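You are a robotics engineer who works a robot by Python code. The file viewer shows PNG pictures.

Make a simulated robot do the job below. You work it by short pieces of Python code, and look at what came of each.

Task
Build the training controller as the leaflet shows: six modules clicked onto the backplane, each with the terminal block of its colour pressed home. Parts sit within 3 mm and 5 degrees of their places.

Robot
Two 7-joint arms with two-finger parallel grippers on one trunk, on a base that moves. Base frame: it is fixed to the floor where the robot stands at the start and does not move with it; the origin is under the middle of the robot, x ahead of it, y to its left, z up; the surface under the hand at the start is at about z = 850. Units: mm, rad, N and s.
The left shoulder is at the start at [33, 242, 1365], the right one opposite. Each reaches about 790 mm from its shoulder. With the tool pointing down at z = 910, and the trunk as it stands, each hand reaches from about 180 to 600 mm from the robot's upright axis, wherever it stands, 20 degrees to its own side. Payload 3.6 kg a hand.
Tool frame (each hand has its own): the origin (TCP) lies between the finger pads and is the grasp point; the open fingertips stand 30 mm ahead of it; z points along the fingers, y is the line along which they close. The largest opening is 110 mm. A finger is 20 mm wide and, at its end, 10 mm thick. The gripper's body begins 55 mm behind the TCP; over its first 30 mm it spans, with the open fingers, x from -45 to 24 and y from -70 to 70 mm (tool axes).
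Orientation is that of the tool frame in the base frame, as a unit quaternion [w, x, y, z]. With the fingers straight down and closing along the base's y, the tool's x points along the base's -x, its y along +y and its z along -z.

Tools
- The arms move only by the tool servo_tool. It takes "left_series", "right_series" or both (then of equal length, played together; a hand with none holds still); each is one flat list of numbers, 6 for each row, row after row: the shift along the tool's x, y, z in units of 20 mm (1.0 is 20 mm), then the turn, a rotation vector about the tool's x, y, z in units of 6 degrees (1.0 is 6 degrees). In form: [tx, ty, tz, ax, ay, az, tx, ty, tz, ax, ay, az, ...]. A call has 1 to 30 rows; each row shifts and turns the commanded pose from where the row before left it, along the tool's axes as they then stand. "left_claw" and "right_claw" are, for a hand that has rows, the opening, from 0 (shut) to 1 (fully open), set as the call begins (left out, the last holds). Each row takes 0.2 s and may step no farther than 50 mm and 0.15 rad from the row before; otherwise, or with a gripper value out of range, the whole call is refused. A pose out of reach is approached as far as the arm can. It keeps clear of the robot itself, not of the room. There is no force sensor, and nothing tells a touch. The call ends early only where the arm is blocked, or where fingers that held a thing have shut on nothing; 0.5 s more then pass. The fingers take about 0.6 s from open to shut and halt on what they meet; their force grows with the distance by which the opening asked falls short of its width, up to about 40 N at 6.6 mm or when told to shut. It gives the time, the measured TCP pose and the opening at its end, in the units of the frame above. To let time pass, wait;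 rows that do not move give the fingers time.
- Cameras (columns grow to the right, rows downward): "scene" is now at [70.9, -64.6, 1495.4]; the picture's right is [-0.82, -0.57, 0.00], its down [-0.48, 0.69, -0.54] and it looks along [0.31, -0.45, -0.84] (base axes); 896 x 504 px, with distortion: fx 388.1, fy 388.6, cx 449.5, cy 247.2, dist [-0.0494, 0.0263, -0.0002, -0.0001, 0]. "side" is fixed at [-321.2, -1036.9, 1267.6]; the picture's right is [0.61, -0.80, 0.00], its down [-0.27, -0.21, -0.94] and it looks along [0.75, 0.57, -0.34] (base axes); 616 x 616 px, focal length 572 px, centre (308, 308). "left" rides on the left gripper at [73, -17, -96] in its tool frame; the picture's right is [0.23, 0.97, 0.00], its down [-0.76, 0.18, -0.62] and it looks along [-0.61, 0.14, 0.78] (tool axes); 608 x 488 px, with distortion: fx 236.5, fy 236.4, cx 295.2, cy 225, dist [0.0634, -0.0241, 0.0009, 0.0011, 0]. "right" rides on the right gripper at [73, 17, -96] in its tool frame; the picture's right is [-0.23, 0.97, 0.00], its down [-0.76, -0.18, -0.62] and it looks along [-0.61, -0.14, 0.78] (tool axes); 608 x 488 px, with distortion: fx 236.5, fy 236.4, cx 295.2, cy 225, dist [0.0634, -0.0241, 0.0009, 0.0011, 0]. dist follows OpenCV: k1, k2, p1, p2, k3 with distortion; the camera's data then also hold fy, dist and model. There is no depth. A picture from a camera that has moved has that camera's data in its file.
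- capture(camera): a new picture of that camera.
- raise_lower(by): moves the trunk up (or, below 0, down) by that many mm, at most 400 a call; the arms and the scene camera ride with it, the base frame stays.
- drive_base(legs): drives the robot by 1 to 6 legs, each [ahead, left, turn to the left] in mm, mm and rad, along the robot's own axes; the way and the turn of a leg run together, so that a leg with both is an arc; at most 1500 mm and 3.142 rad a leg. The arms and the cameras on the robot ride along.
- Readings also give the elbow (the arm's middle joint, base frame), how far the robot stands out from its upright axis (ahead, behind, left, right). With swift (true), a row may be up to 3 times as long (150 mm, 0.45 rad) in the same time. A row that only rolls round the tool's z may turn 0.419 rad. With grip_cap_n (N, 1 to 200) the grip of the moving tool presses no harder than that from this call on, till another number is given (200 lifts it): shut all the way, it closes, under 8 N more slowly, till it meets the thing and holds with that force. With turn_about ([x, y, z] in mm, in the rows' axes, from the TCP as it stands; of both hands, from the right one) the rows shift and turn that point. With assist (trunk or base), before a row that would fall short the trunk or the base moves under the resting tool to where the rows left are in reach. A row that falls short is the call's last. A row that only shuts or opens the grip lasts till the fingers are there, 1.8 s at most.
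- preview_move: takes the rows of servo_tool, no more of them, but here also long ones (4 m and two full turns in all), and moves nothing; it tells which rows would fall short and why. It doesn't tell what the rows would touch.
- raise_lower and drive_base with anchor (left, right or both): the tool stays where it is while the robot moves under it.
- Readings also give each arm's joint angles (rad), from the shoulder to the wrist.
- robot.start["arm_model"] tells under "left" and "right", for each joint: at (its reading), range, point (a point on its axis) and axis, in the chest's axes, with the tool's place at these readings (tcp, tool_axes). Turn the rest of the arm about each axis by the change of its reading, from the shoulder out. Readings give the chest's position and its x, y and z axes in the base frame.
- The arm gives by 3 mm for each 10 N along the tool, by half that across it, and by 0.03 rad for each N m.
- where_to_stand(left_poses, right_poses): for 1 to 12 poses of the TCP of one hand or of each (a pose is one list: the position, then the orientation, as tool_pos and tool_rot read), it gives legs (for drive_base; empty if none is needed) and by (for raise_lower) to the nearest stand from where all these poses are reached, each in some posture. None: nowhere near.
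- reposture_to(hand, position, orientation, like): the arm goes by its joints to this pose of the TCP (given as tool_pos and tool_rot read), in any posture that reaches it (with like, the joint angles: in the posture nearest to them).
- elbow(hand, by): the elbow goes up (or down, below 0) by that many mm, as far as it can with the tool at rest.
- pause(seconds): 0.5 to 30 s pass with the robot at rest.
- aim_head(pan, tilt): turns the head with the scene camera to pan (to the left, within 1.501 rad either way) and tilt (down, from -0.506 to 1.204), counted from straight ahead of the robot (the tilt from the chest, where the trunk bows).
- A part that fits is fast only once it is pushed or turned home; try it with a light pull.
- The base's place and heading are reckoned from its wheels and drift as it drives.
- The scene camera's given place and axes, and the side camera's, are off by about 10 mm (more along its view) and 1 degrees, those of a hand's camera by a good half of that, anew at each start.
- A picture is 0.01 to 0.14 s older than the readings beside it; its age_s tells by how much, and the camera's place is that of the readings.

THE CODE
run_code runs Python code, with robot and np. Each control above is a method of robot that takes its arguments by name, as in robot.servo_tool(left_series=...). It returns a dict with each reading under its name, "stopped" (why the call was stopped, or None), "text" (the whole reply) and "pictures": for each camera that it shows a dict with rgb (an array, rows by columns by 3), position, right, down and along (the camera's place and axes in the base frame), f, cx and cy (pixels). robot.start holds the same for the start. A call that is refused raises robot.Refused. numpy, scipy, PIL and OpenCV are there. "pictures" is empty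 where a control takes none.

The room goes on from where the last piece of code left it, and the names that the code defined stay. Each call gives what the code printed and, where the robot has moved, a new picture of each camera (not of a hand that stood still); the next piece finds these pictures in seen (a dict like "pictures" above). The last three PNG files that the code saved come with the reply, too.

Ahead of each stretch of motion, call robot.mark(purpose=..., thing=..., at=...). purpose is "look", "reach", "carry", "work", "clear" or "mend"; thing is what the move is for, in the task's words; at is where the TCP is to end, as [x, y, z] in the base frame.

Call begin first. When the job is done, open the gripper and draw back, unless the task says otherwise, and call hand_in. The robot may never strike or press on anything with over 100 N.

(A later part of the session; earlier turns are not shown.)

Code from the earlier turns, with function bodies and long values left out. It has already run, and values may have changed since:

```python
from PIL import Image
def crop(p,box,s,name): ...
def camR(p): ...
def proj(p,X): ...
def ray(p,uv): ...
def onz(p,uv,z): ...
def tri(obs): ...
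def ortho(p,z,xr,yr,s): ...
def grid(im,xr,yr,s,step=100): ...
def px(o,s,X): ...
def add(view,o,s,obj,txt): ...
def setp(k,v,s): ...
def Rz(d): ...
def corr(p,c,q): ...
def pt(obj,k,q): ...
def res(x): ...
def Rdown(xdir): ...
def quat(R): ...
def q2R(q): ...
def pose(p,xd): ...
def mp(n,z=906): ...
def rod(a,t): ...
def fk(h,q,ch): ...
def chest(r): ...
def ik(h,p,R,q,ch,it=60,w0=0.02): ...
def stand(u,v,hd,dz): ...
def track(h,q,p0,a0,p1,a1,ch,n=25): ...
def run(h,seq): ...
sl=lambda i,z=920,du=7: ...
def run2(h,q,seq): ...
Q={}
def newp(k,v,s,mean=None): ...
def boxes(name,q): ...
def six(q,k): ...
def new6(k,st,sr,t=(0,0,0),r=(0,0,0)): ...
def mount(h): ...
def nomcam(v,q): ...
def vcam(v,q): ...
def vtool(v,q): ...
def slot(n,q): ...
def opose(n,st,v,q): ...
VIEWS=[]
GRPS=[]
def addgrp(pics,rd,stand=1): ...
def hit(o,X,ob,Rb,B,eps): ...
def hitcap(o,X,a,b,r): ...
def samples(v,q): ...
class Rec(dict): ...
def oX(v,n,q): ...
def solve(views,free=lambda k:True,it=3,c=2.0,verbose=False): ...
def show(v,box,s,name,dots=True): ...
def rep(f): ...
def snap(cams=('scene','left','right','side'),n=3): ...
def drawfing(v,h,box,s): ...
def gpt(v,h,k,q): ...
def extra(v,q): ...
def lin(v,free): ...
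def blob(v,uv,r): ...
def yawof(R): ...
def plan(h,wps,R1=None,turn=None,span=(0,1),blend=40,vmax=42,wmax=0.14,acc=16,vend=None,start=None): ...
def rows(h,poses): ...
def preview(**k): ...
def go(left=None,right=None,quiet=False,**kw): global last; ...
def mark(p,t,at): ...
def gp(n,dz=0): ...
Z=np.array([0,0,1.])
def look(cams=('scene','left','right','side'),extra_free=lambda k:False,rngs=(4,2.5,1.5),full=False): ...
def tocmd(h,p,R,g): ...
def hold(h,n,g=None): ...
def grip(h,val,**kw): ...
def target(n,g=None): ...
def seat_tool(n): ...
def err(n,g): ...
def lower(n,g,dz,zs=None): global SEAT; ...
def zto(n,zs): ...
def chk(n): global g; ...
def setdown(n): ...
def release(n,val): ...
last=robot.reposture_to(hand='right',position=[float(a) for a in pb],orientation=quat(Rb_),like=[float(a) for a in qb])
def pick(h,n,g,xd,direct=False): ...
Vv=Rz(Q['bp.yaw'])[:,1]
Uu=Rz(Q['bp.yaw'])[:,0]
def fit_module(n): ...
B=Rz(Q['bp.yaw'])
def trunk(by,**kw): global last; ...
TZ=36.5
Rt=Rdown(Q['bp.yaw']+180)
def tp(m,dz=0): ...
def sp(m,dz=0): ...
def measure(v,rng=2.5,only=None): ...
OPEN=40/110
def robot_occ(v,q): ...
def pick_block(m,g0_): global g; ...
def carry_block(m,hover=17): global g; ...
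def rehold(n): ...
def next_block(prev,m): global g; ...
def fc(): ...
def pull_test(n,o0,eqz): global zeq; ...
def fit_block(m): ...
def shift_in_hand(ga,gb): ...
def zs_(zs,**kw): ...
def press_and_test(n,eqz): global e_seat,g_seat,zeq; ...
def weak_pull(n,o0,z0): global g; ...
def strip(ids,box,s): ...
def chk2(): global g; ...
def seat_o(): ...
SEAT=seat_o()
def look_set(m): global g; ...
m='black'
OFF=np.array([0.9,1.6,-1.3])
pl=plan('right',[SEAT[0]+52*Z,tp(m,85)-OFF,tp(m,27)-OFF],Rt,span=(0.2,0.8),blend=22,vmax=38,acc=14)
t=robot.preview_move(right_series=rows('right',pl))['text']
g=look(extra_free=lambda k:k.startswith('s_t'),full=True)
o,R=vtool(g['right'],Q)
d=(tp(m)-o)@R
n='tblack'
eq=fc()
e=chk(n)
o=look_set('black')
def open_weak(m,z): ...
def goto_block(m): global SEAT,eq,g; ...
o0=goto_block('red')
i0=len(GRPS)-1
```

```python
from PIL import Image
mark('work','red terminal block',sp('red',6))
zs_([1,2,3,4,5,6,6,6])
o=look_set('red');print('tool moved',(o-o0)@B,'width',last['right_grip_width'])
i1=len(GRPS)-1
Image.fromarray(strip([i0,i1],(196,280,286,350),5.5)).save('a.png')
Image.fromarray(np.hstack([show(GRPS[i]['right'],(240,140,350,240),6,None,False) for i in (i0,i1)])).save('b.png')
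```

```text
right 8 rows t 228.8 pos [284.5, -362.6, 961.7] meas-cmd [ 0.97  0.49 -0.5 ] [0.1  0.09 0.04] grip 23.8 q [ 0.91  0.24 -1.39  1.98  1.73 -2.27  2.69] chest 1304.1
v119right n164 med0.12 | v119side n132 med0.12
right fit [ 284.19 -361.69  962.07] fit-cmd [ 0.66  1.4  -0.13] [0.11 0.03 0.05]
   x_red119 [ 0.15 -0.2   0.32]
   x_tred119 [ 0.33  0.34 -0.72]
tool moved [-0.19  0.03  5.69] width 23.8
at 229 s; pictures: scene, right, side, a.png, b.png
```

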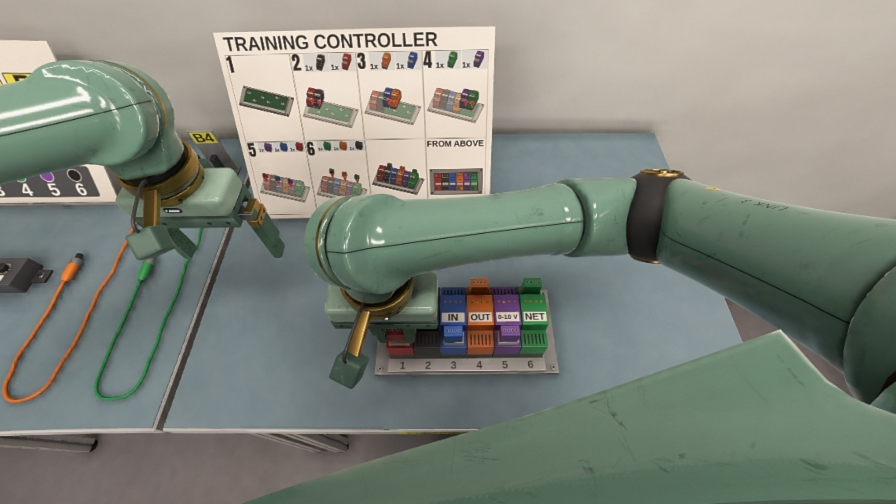

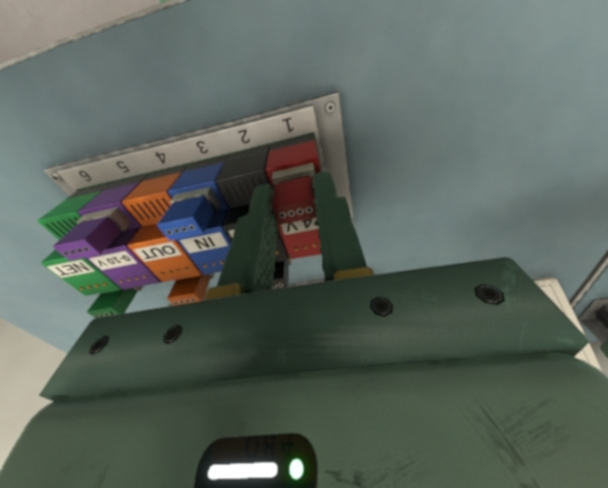

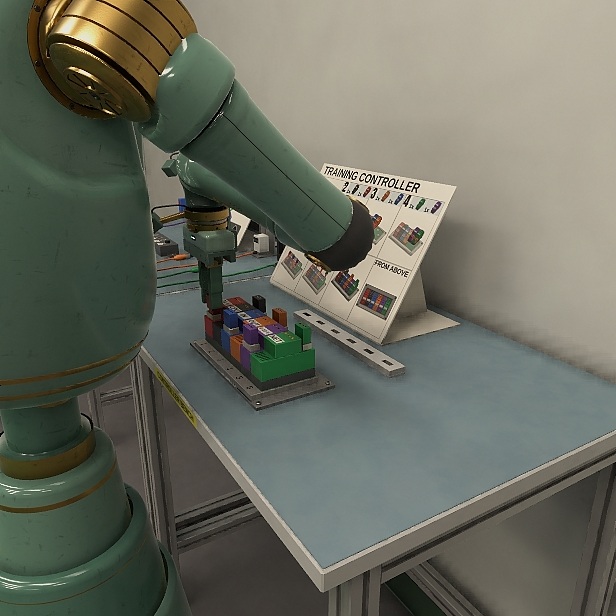

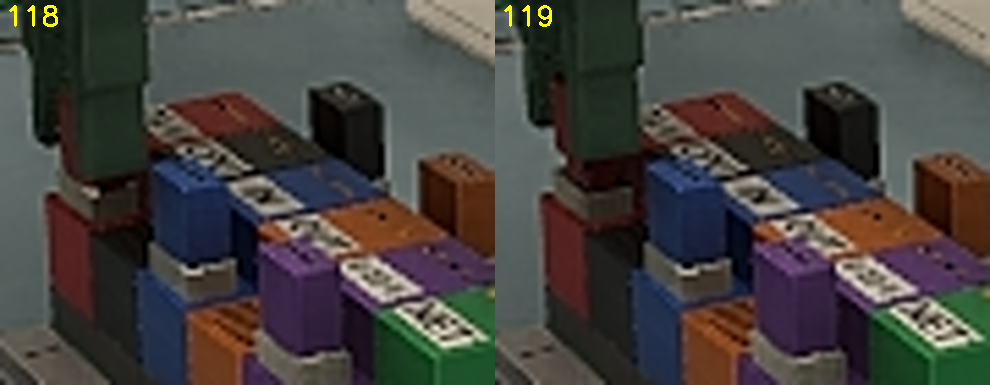

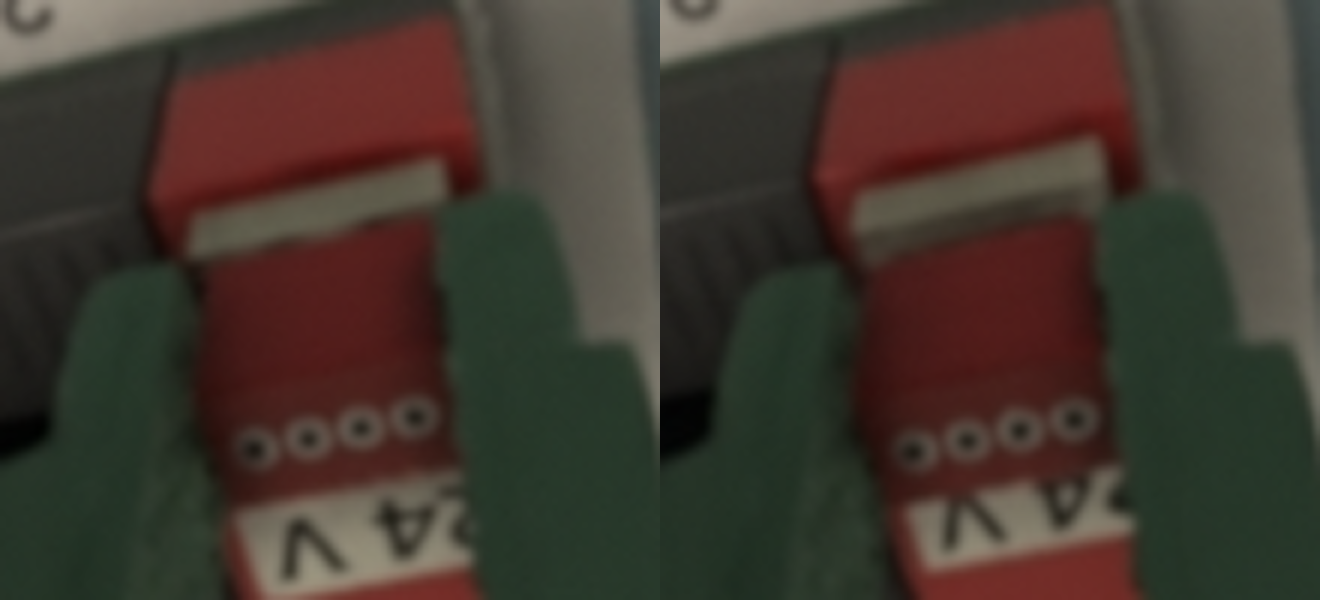

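```python
mark('mend','red terminal block',sp('red',12))
zs_([6,6,8,11,13,13],right_claw=0,grip_cap_n=200)
g=look(('right','side'));o=vtool(g['right'],Q)[0];print('tool rel',(o-sp('red'))@B,'rel grip',(o-o0)@B,'width',last['right_grip_width'])
i2=len(GRPS)-1
Image.fromarray(strip([i0,i1,i2],(196,280,266,350),5.5)).save('a.png')
Image.fromarray(np.hstack([show(GRPS[i]['right'],(240,140,350,240),6,None,False) for i in (i0,i2)])).save('b.png')
```

```text
right 6 rows t 230.5 pos [283.1, -361.5, 968.9] meas-cmd [-0.43  1.59 -0.3 ] [0.1  0.09 0.04] grip 22.9 q [ 0.94  0.25 -1.4   1.99  1.75 -2.27  2.71] chest 1304.1
v120right n148 med0.12 | v120side n133 med0.13
right fit [ 283.35 -361.75  968.91] fit-cmd [-0.18  1.34 -0.29] [0.1  0.07 0.09]
tool rel [-0.49 -0.4  13.74] rel grip [-0.95 -0.34 12.54] width 22.9
at 230 s; pictures: scene, right, side, a.png, b.png
```

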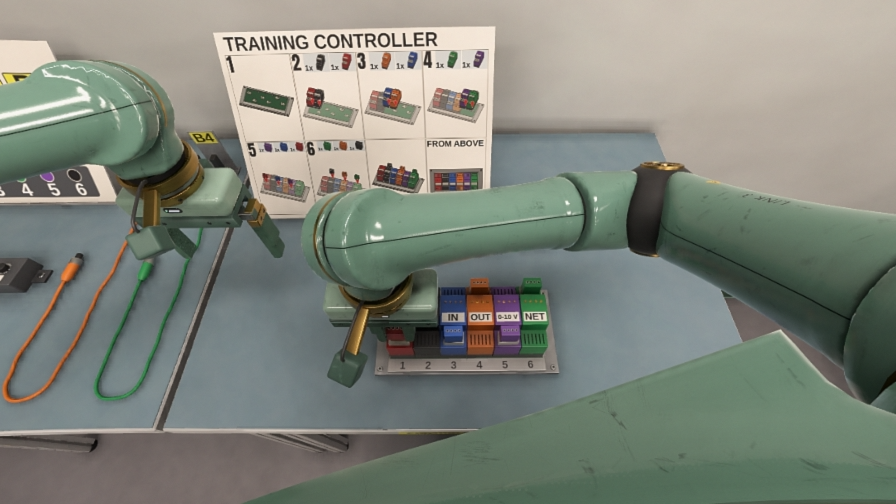

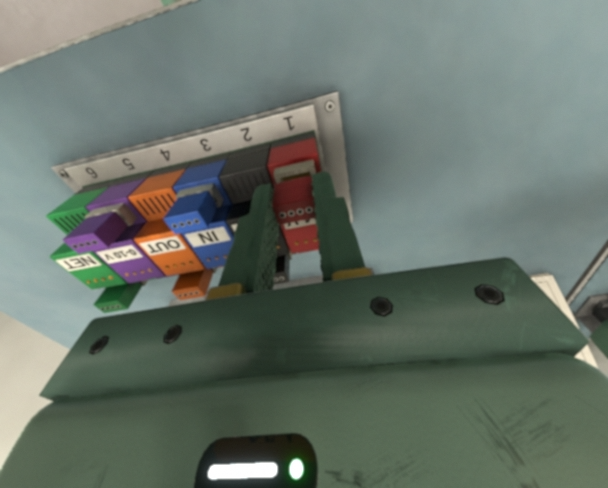

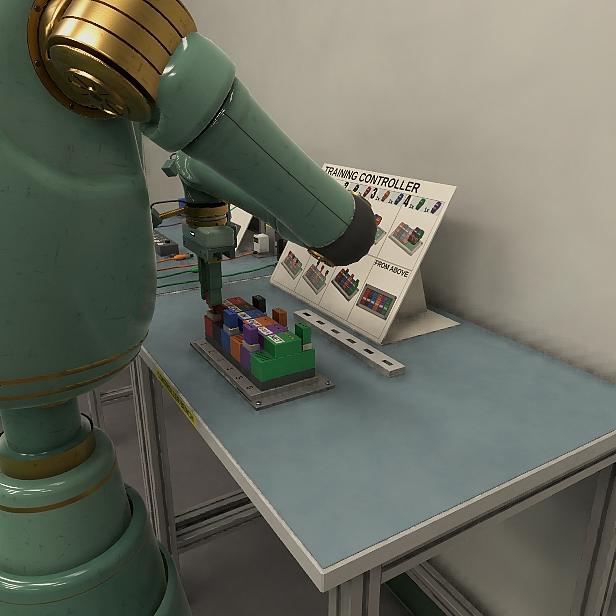

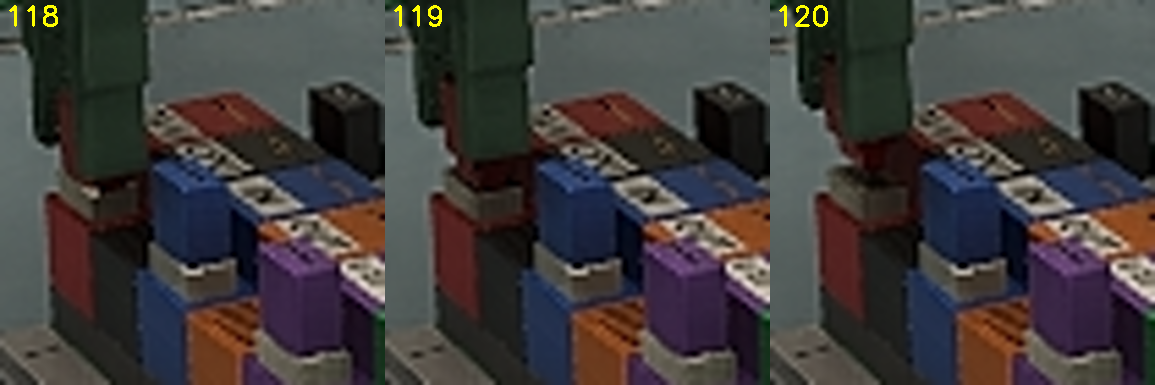

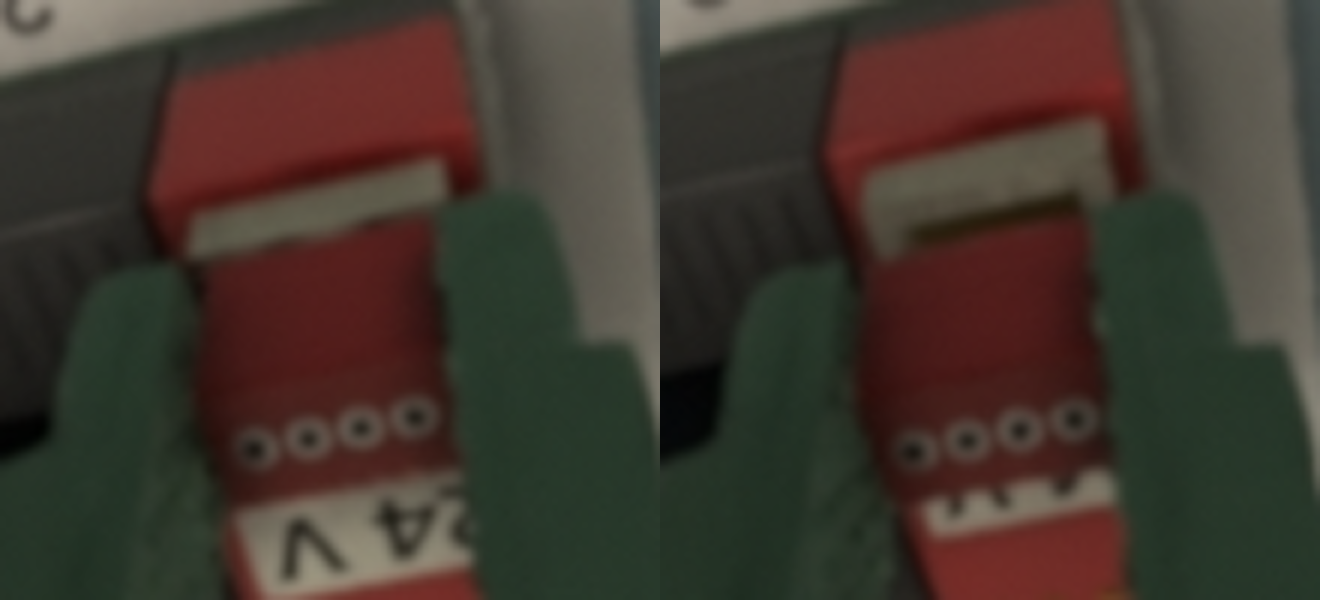

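```python
SEAT=(SEAT[0]+0.5*Uu+0.2*Vv,SEAT[1])
mark('work','red terminal block',sp('red'))
zs_([10,7.5,5,2,-1,-4,-6.5,-8.5,-8.5,-8.5,-5,-3,-3])
g=look(('right','side'));o=vtool(g['right'],Q)[0];print('tool rel',(o-sp('red'))@B,'rel grip',(o-o0)@B,'width',last['right_grip_width'])
i3=len(GRPS)-1
Image.fromarray(strip([i0,i2,i3],(196,280,266,350),5.5)).save('a.png')
Image.fromarray(np.hstack([show(GRPS[i]['right'],(240,140,350,240),6,None,False) for i in (i0,i3)])).save('b.png')
```

```text
right 13 rows t 233.2 pos [284.4, -361.7, 956.7] meas-cmd [0.33 1.39 3.5 ] [0.01 0.22 0.17] grip 22.9 q [ 0.89  0.24 -1.38  1.96  1.71 -2.27  2.67] chest 1304.0
v121right n161 med0.13 | v121side n131 med0.13
right fit [ 284.3  -361.75  955.71] fit-cmd [0.23 1.33 2.52] [-0.    0.25  0.12]
tool rel [ 0.39 -0.05  0.54] rel grip [-0.07  0.   -0.66] width 22.9
at 233 s; pictures: scene, right, side, a.png, b.png
```

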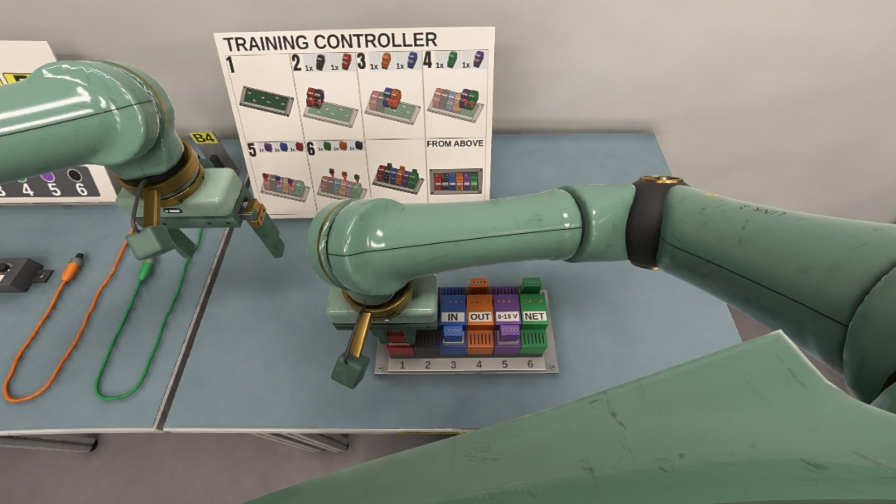

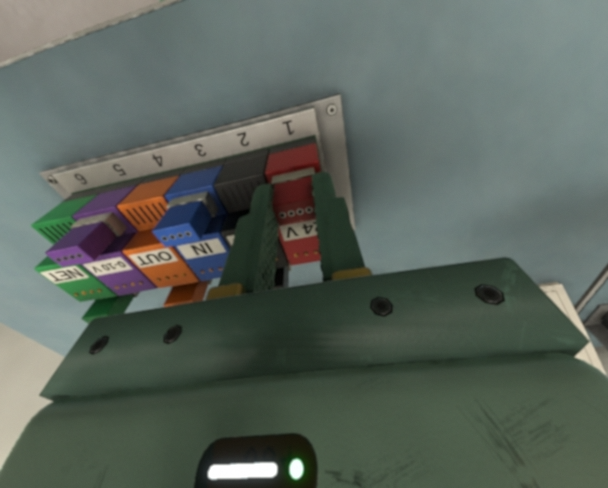

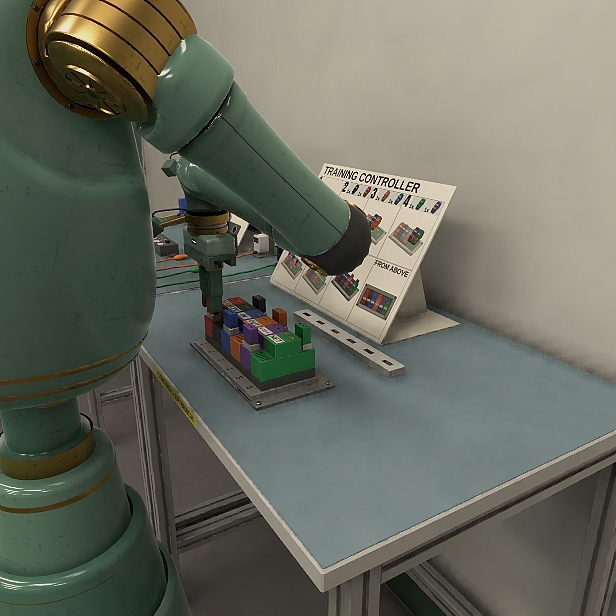

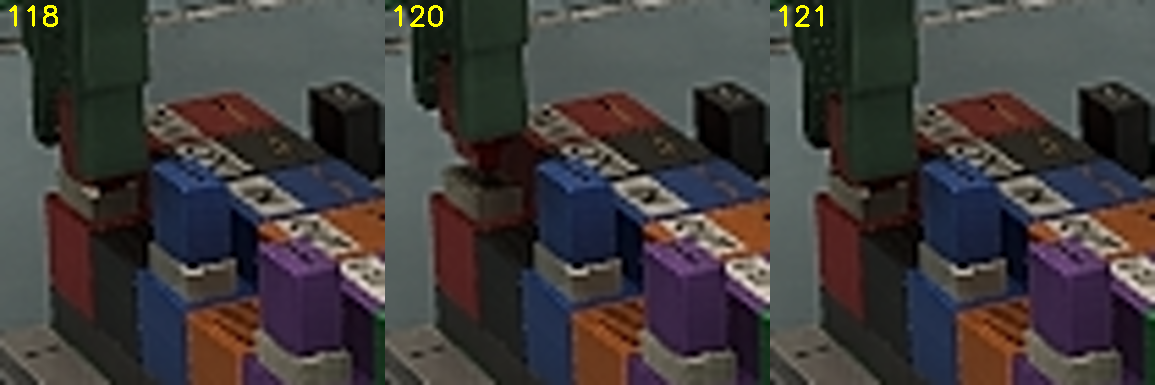

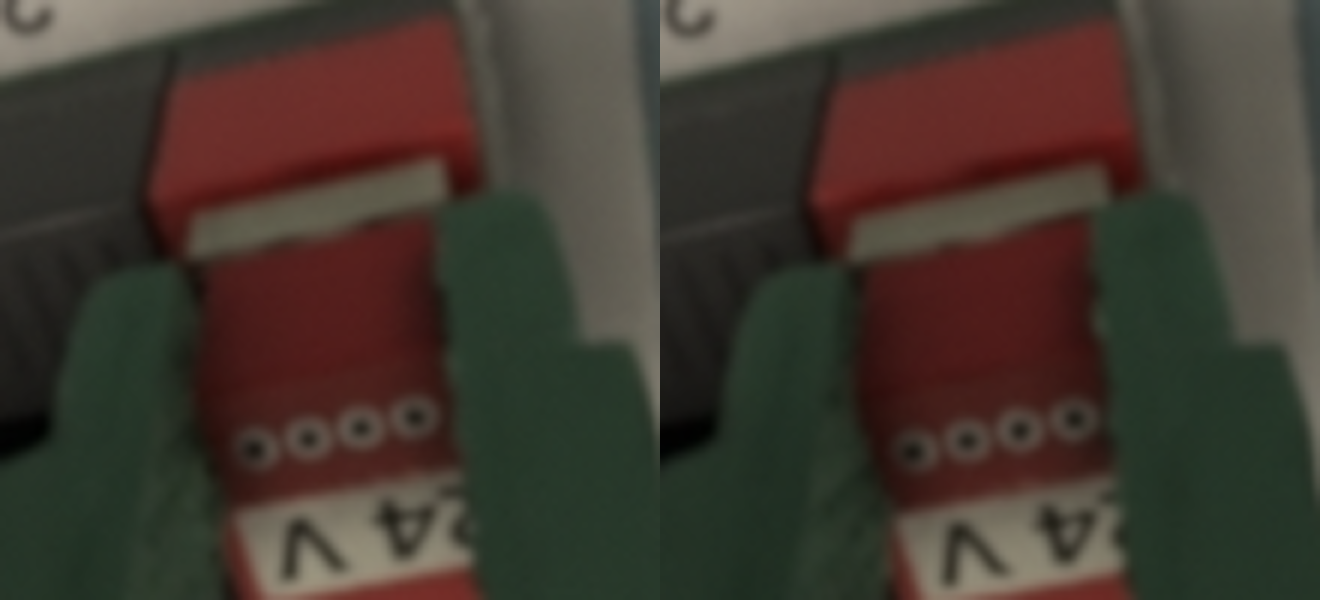

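```python
mark('work','red terminal block',sp('red',5))
zs_([-2]*4+[-1,0,1,2,3,4,4.5,4.5,4.5],grip_cap_n=1)
o=look_set('red');print('tool moved',(o-o0)@B,'width',last['right_grip_width'])
i4=len(GRPS)-1
Image.fromarray(strip([i3,i4],(196,280,286,350),5.5)).save('a.png')
Image.fromarray(np.hstack([show(GRPS[i]['right'],(240,140,350,240),6,None,False) for i in (i3,i4)])).save('b.png')
```

```text
right 13 rows t 235.9 pos [285.0, -361.5, 958.3] meas-cmd [ 0.93  1.59 -2.4 ] [-0.14  0.02 -0.19] grip 24.0 q [ 0.9   0.24 -1.39  1.97  1.72 -2.27  2.69] chest 1304.3
v122right n176 med0.17 | v122side n131 med0.12
right fit [ 285.07 -362.    958.75] fit-cmd [ 1.    1.09 -1.94] [-0.18  0.04 -0.13]
   x_red122 [ 0.13 -0.14  0.37]
   x_tred122 [ 0.33 -0.07  7.23]
tool moved [0.75 0.06 2.38] width 24.0
at 236 s; pictures: scene, side, a.png, b.png
```

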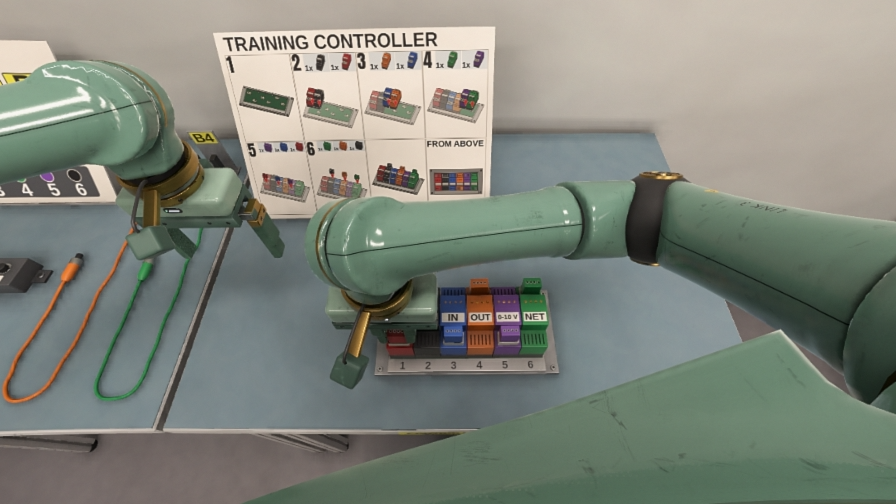

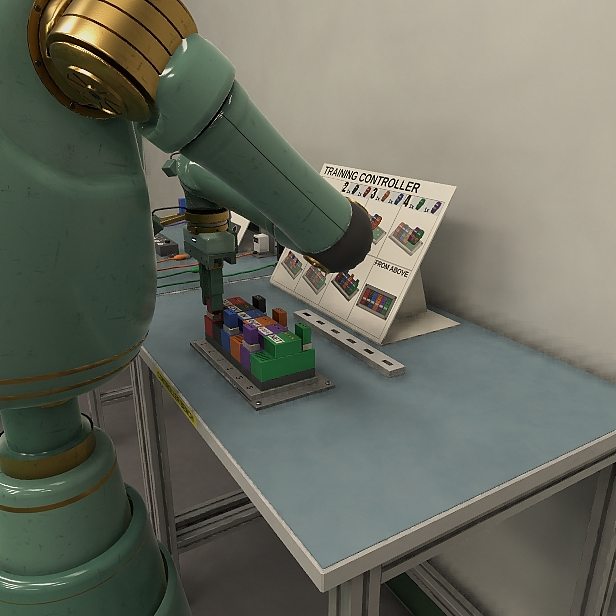

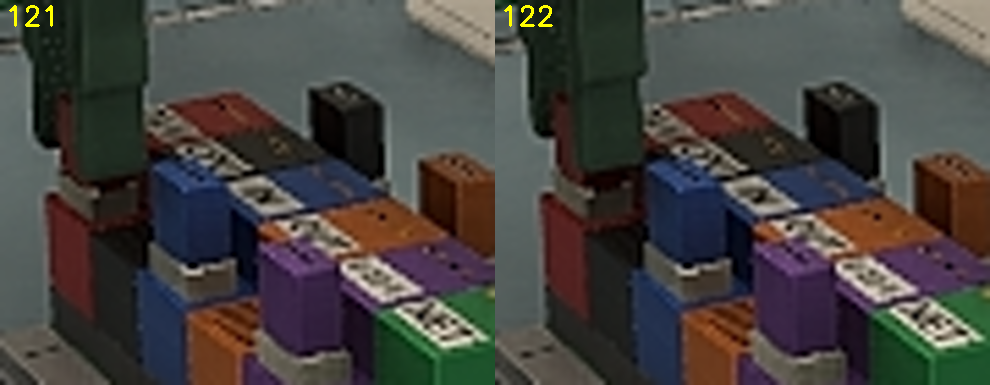

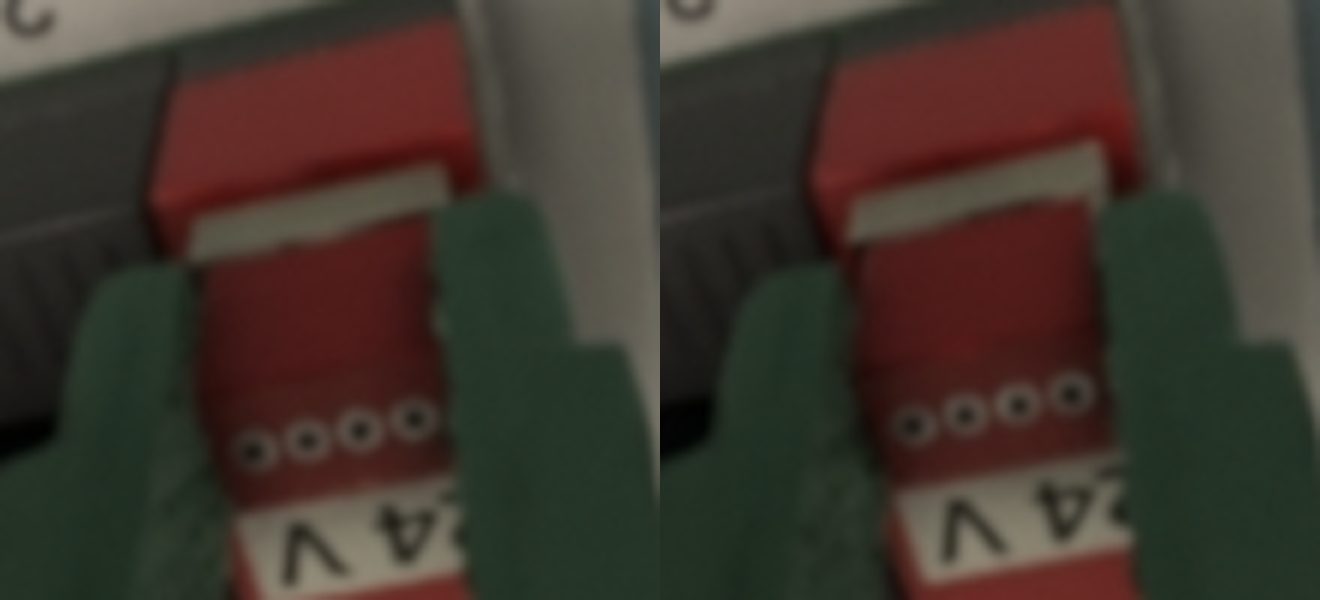

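```python
open_weak('red',3)
o0=goto_block('blue');i0=len(GRPS)-1
Image.fromarray(strip([i4,i0],(196,280,286,360),5.5)).save('a.png')
Image.fromarray(show(GRPS[i0]['right'],(240,140,350,240),6,None,False)).save('b.png')
```

```text
right 2 rows t 236.6 pos [284.6, -362.0, 959.6] meas-cmd [0.53 1.09 0.4 ] [-0.14  0.02 -0.08] grip 39.7 q [ 0.9   0.24 -1.39  1.97  1.71 -2.27  2.69] chest 1304.4
right 8 rows t 238.2 pos [257.2, -429.3, 977.0] meas-cmd [0.59 0.18 0.15] [-0.04 -0.23 -0.23] grip 39.7 q [ 0.92  0.47 -1.38  2.23  1.78 -2.28  2.73] chest 1304.1
v123scene n26 med0.10 | v123left n57 med0.09 | v123right n155 med0.08 | v123side n126 med0.13
left fit [ 448.47 -197.41 1022.25] fit-cmd [ 0.58 -0.15 -0.61] [-0.04  0.15 -0.12]
right fit [ 256.52 -429.09  977.27] fit-cmd [-0.09  0.39  0.41] [-0.07 -0.2  -0.15]
over block [-0.75 -0.52 22.01]
right 5 rows t 239.4 pos [257.7, -428.4, 956.1] meas-cmd [0.21 0.88 1.26] [-0.03  0.02 -0.37] grip 39.7 q [ 0.84  0.47 -1.36  2.18  1.7  -2.26  2.65] chest 1303.1
v124right n179 med0.14 | v124side n122 med0.13
right fit [ 258.1  -428.72  955.01] fit-cmd [0.61 0.56 0.17] [ 0.05  0.01 -0.25]
at block [ 0.59  0.4  -0.25]
right 1 rows t 241.0 pos [258.2, -428.9, 953.5] meas-cmd [ 0.86  0.75 -1.34] [ 0.01  0.25 -0.48] grip 24.3 q [ 0.83  0.47 -1.36  2.18  1.7  -2.26  2.65] chest 1303.1
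right 1 rows t 241.3 pos [258.2, -428.9, 953.5] meas-cmd [ 0.86  0.75 -1.34] [ 0.01  0.25 -0.48] grip 24.3 q [ 0.83  0.47 -1.36  2.18  1.7  -2.26  2.65] chest 1303.1
v125right n185 med0.13 | v125side n126 med0.13
right fit [ 257.8  -429.    954.26] fit-cmd [ 0.46  0.65 -0.58] [ 0.04  0.17 -0.3 ]
   x_blue125 [0.27 0.27 0.51]
   x_tblue125 [ 0.51  0.53 -3.38]
gripped [ 0.41  0.03 -0.99] width 24.3
at 241 s; pictures: scene, right, side, a.png, b.png
```

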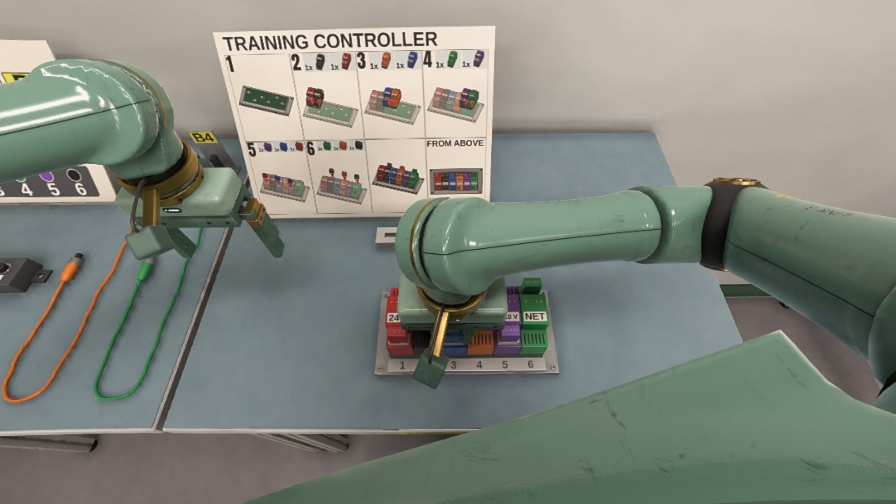

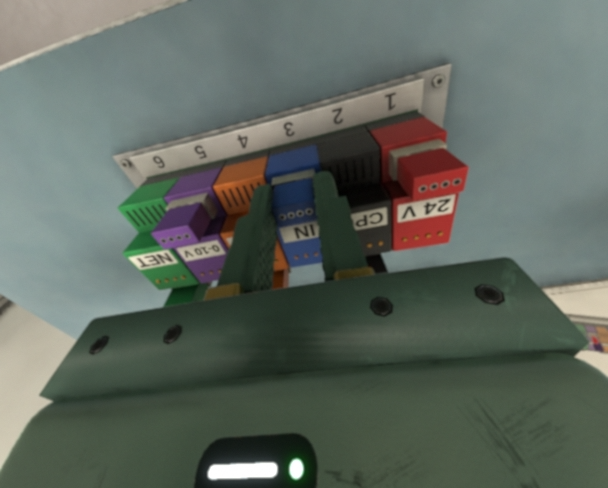

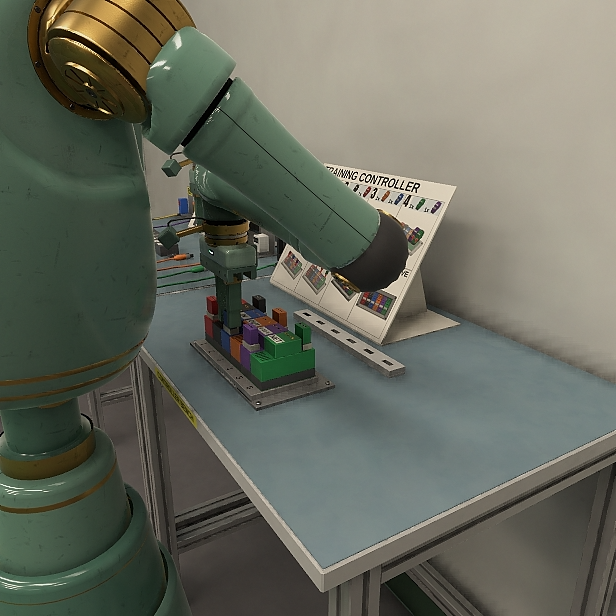

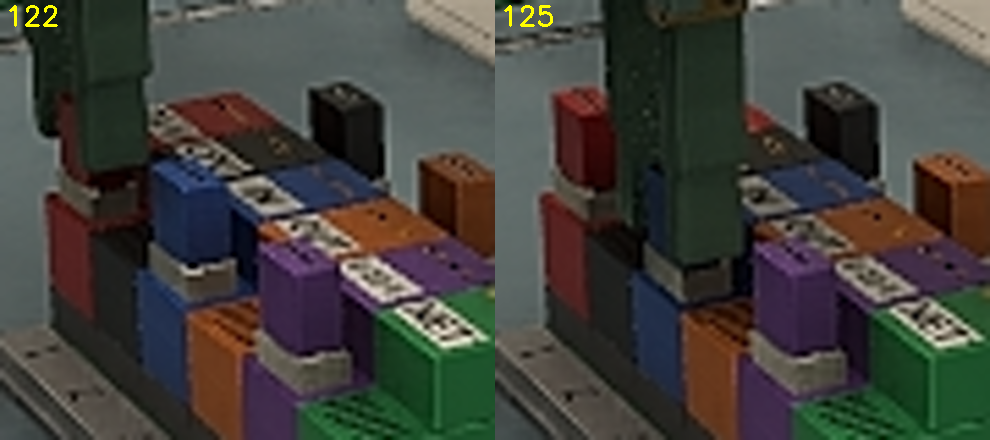

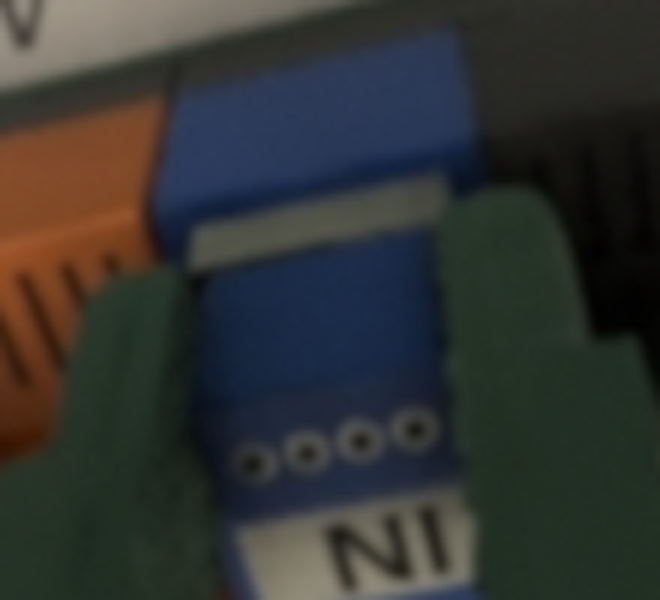

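```python
zs_([1,2,3,4,4.5,4.5,4.5])
o=look_set('blue');print('tool moved',(o-o0)@B,'width',last['right_grip_width'])
i1=len(GRPS)-1
Image.fromarray(strip([i0,i1],(200,290,290,365),5.5)).save('a.png')
Image.fromarray(np.hstack([show(GRPS[i]['right'],(240,140,350,240),6,None,False) for i in (i0,i1)])).save('b.png')
```

```text
right 7 rows t 242.8 pos [257.8, -428.5, 959.0] meas-cmd [ 0.46  1.15 -0.34] [ 0.01  0.25 -0.48] grip 24.3 q [ 0.85  0.47 -1.36  2.19  1.72 -2.26  2.67] chest 1303.1
v126right n192 med0.11 | v126side n126 med0.12
right fit [ 258.12 -428.54  958.46] fit-cmd [ 0.77  1.11 -0.88] [ 0.02  0.16 -0.3 ]
   x_blue126 [0.13 0.11 0.47]
   x_tblue126 [ 0.58  0.77 -3.88]
tool moved [0.12 0.54 4.2 ] width 24.3
at 243 s; pictures: scene, right, side, a.png, b.png
```

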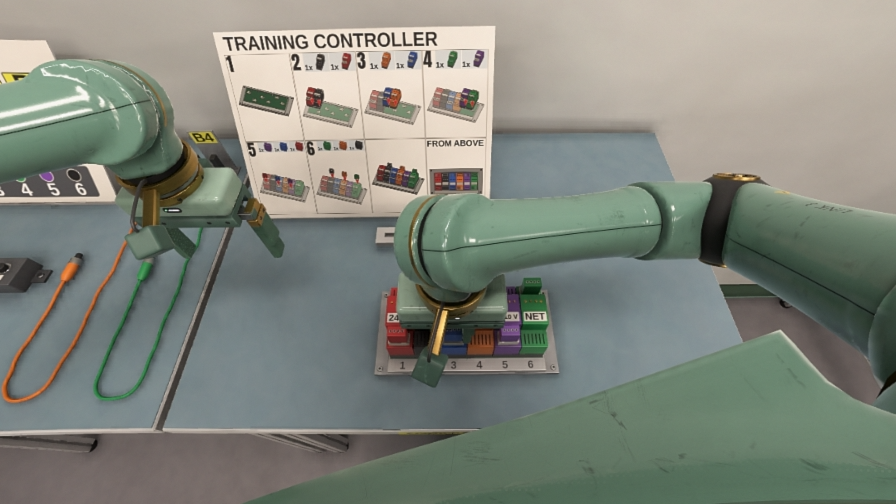

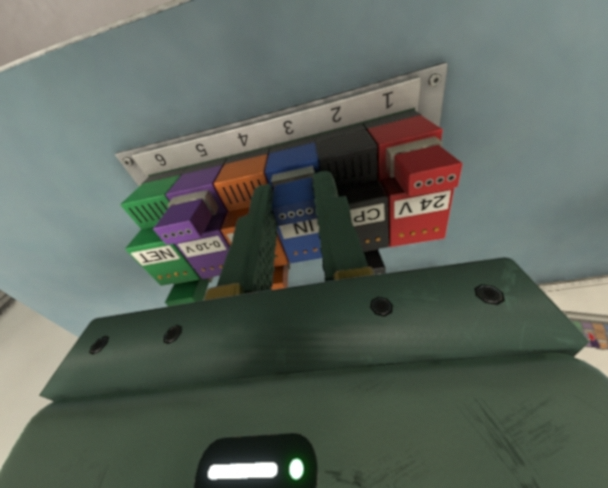

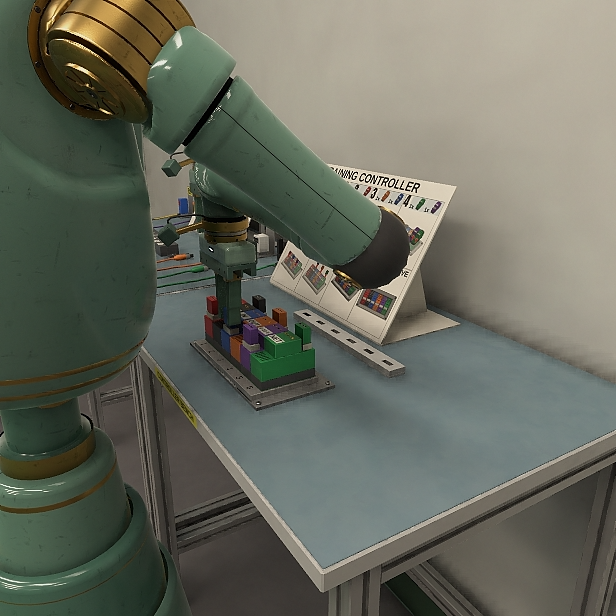

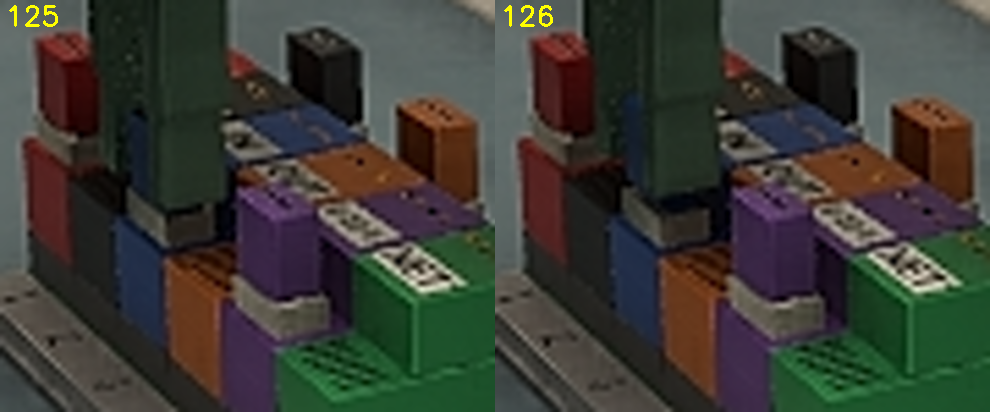

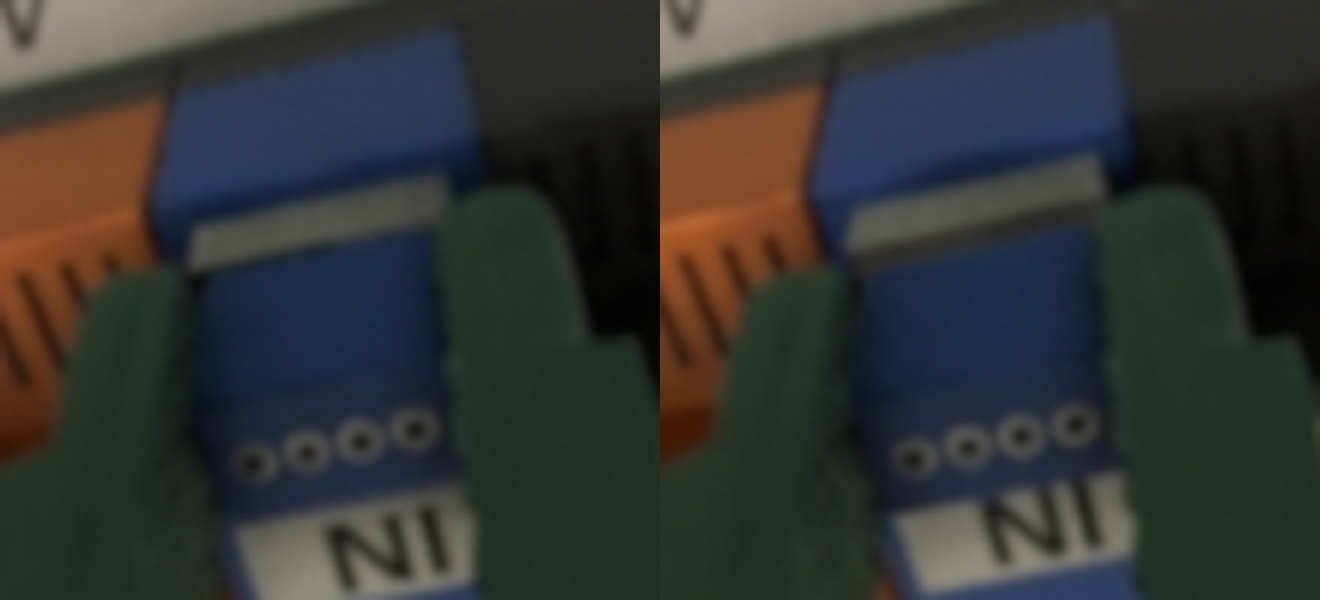

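```python
print('TZ',TZ,'target',target('tblue')[0],'sp',sp('blue'))
print({k:round(v,2) for k,v in Q.items() if not k.startswith(('v','x_','s_','h_','g')) and len(k)<12})
Image.fromarray(np.hstack([show(GRPS[i]['side'],(215,305,255,345),12,None,False) for i in (122,i0,i1)])).save('a.png')
```

```text
TZ 36.5 target [ 259.27 -429.62  918.75] sp [ 257.41 -428.88  955.25]
{'L': np.float64(89.4), 'W': np.float64(34.75), 'H': np.float64(43.87), 'hf': np.float64(13.58), 'Lf': np.float64(89.67), 'Wf': np.float64(35.24), 'hl': np.float64(43.23), 'hw': np.float64(34.41), 'Ht': np.float64(65.73), 'ca': np.float64(33.93), 'cl': np.float64(15.05), 'cw': np.float64(26.97), 'Hc': np.float64(53.04), 'ol': np.float64(8.61), 'ow': np.float64(20.6), 'la': np.float64(10.87), 'll': np.float64(13.01), 'lw': np.float64(30.01), 'pu': np.float64(131.26), 'pv': np.float64(262.9), 'ph': np.float64(5.65), 'u0': np.float64(-63.59), 'u1': np.float64(48.94), 'qv': np.float64(223.0), 'qh': np.float64(14.46), 'pitch': np.float64(36.34), 'kl': np.float64(6.87), 'kw': np.float64(18.8), 'kz': np.float64(25.0), 'zt': np.float64(849.27), 'rl': np.float64(31.93), 'rw': np.float64(299.65), 'rh': np.float64(13.33), 'bl': np.float64(13.55), 'bw': np.float64(23.57), 'bh': np.float64(24.46), 'k1': np.float64(16.08), 'k2': np.float64(-28.07), 'k3': np.float64(5.12), 'k4': np.float64(-17.38), 'k5': np.float64(25.9), 'k6': np.float64(-6.21), 'red.x': np.float64(351.01), 'red.y': np.float64(-116.71), 'red.yaw': np.float64(167.13), 'black.x': np.float64(243.4), 'black.y': np.float64(-692.68), 'black.yaw': np.float64(186.9), 'blue.x': np.float64(483.07), 'blue.y': np.float64(-287.69), 'blue.yaw': np.float64(127.4), 'orange.x': np.float64(382.86), 'orange.y': np.float64(-763.34), 'orange.yaw': np.float64(175.5), 'purple.x':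 np.float64(91.0), 'purple.y': np.float64(-705.36), 'purple.yaw': np.float64(-110.38), 'bp.x': np.float64(284.03), 'bp.y': np.float64(-458.87), 'bp.yaw': np.float64(-21.46), 'rack.x': np.float64(442.11), 'rack.y': np.float64(-520.95), 'rack.yaw': np.float64(-21.45), 'tblack.x': np.float64(488.01), 'tblack.y': np.float64(-404.73), 'tblack.yaw': np.float64(-22.16), 'torange.x': np.float64(469.59), 'torange.y': np.float64(-451.27), 'torange.yaw': np.float64(-21.3), 'tgreen.x': np.float64(451.34), 'tgreen.y': np.float64(-497.73), 'tgreen.yaw': np.float64(-22.18), 'tred.x': np.float64(433.06), 'tred.y': np.float64(-544.21), 'tred.yaw': np.float64(-20.57), 'tpurple.x': np.float64(414.84), 'tpurple.y': np.float64(-590.61), 'tpurple.yaw': np.float64(-21.0), 'tblue.x': np.float64(396.64), 'tblue.y': np.float64(-637.11), 'tblue.yaw': np.float64(-21.34), 'scene.t0': np.float64(6.12), 'scene.r0': np.float64(-0.22), 'scene.t1': np.float64(11.3), 'scene.r1': np.float64(-0.36), 'scene.t2': np.float64(14.29), 'scene.r2': np.float64(0.96), 'right.t0': np.float64(1.3), 'right.r0': np.float64(-0.45), 'right.t1': np.float64(-1.35), 'right.r1': np.float64(-0.47), 'right.t2': np.float64(1.88), 'right.r2': np.float64(0.46), 'left.t0': np.float64(4.06), 'left.r0': np.float64(-0.19), 'left.t1': np.float64(1.28), 'left.r1': np.float64(0.01), 'left.t2': np.float64(2.67), 'left.r2': np.float64(0.06), 'side.t0': np.float64(-6.47), 'side.r0': np.float64(-0.49), 'side.t1': np.float64(7.52), 'side.r1': np.float64(-0.18), 'side.t2': np.float64(-5.02), 'side.r2': np.float64(0.01), 'odo.x': np.float64(1.42), 'odo.y': np.float64(0.19), 'odo.yaw': np.float64(-0.37), 'fw': np.float64(0.79), 'fz': np.float64(29.94), 'fx': np.float64(9.35), 'sx': np.float64(23.04), 'sy1': np.float64(25.25), 'sy2': np.float64(46.07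), 'sz': np.float64(-64.13)}
at 243 s; pictures: a.png
```

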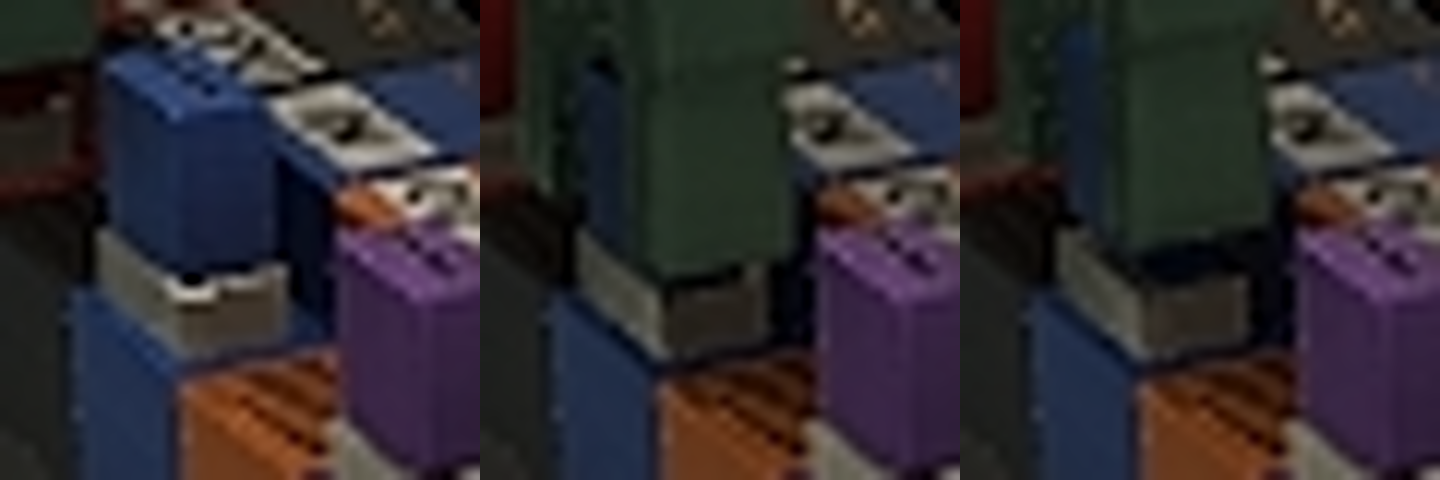

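```python
mark('mend','blue terminal block',sp('blue',12))
zs_([4.5,4.5,7,10,12.5,12.5],right_claw=0,grip_cap_n=200)
g=look(('right','side'));o=vtool(g['right'],Q)[0];print('tool rel',(o-sp('blue'))@B,'rel grip',(o-o0)@B,'width',last['right_grip_width'])
i2=len(GRPS)-1
Image.fromarray(strip([i0,i2],(200,290,290,365),5.5)).save('a.png')
Image.fromarray(np.hstack([show(GRPS[i]['right'],(240,140,350,240),6,None,False) for i in (i0,i2)])).save('b.png')
```

```text
right 6 rows t 244.1 pos [258.1, -428.5, 966.3] meas-cmd [ 0.76  1.15 -1.04] [ 0.01  0.25 -0.48] grip 22.9 q [ 0.88  0.47 -1.37  2.2   1.75 -2.27  2.69] chest 1303.1
v127right n170 med0.12 | v127side n125 med0.13
right fit [ 258.22 -428.51  965.65] fit-cmd [ 0.87  1.14 -1.68] [-0.02  0.23 -0.32]
tool rel [ 0.61  0.64 10.4 ] rel grip [ 0.2   0.61 11.39] width 22.9
at 244 s; pictures: scene, right, side, a.png, b.png
```

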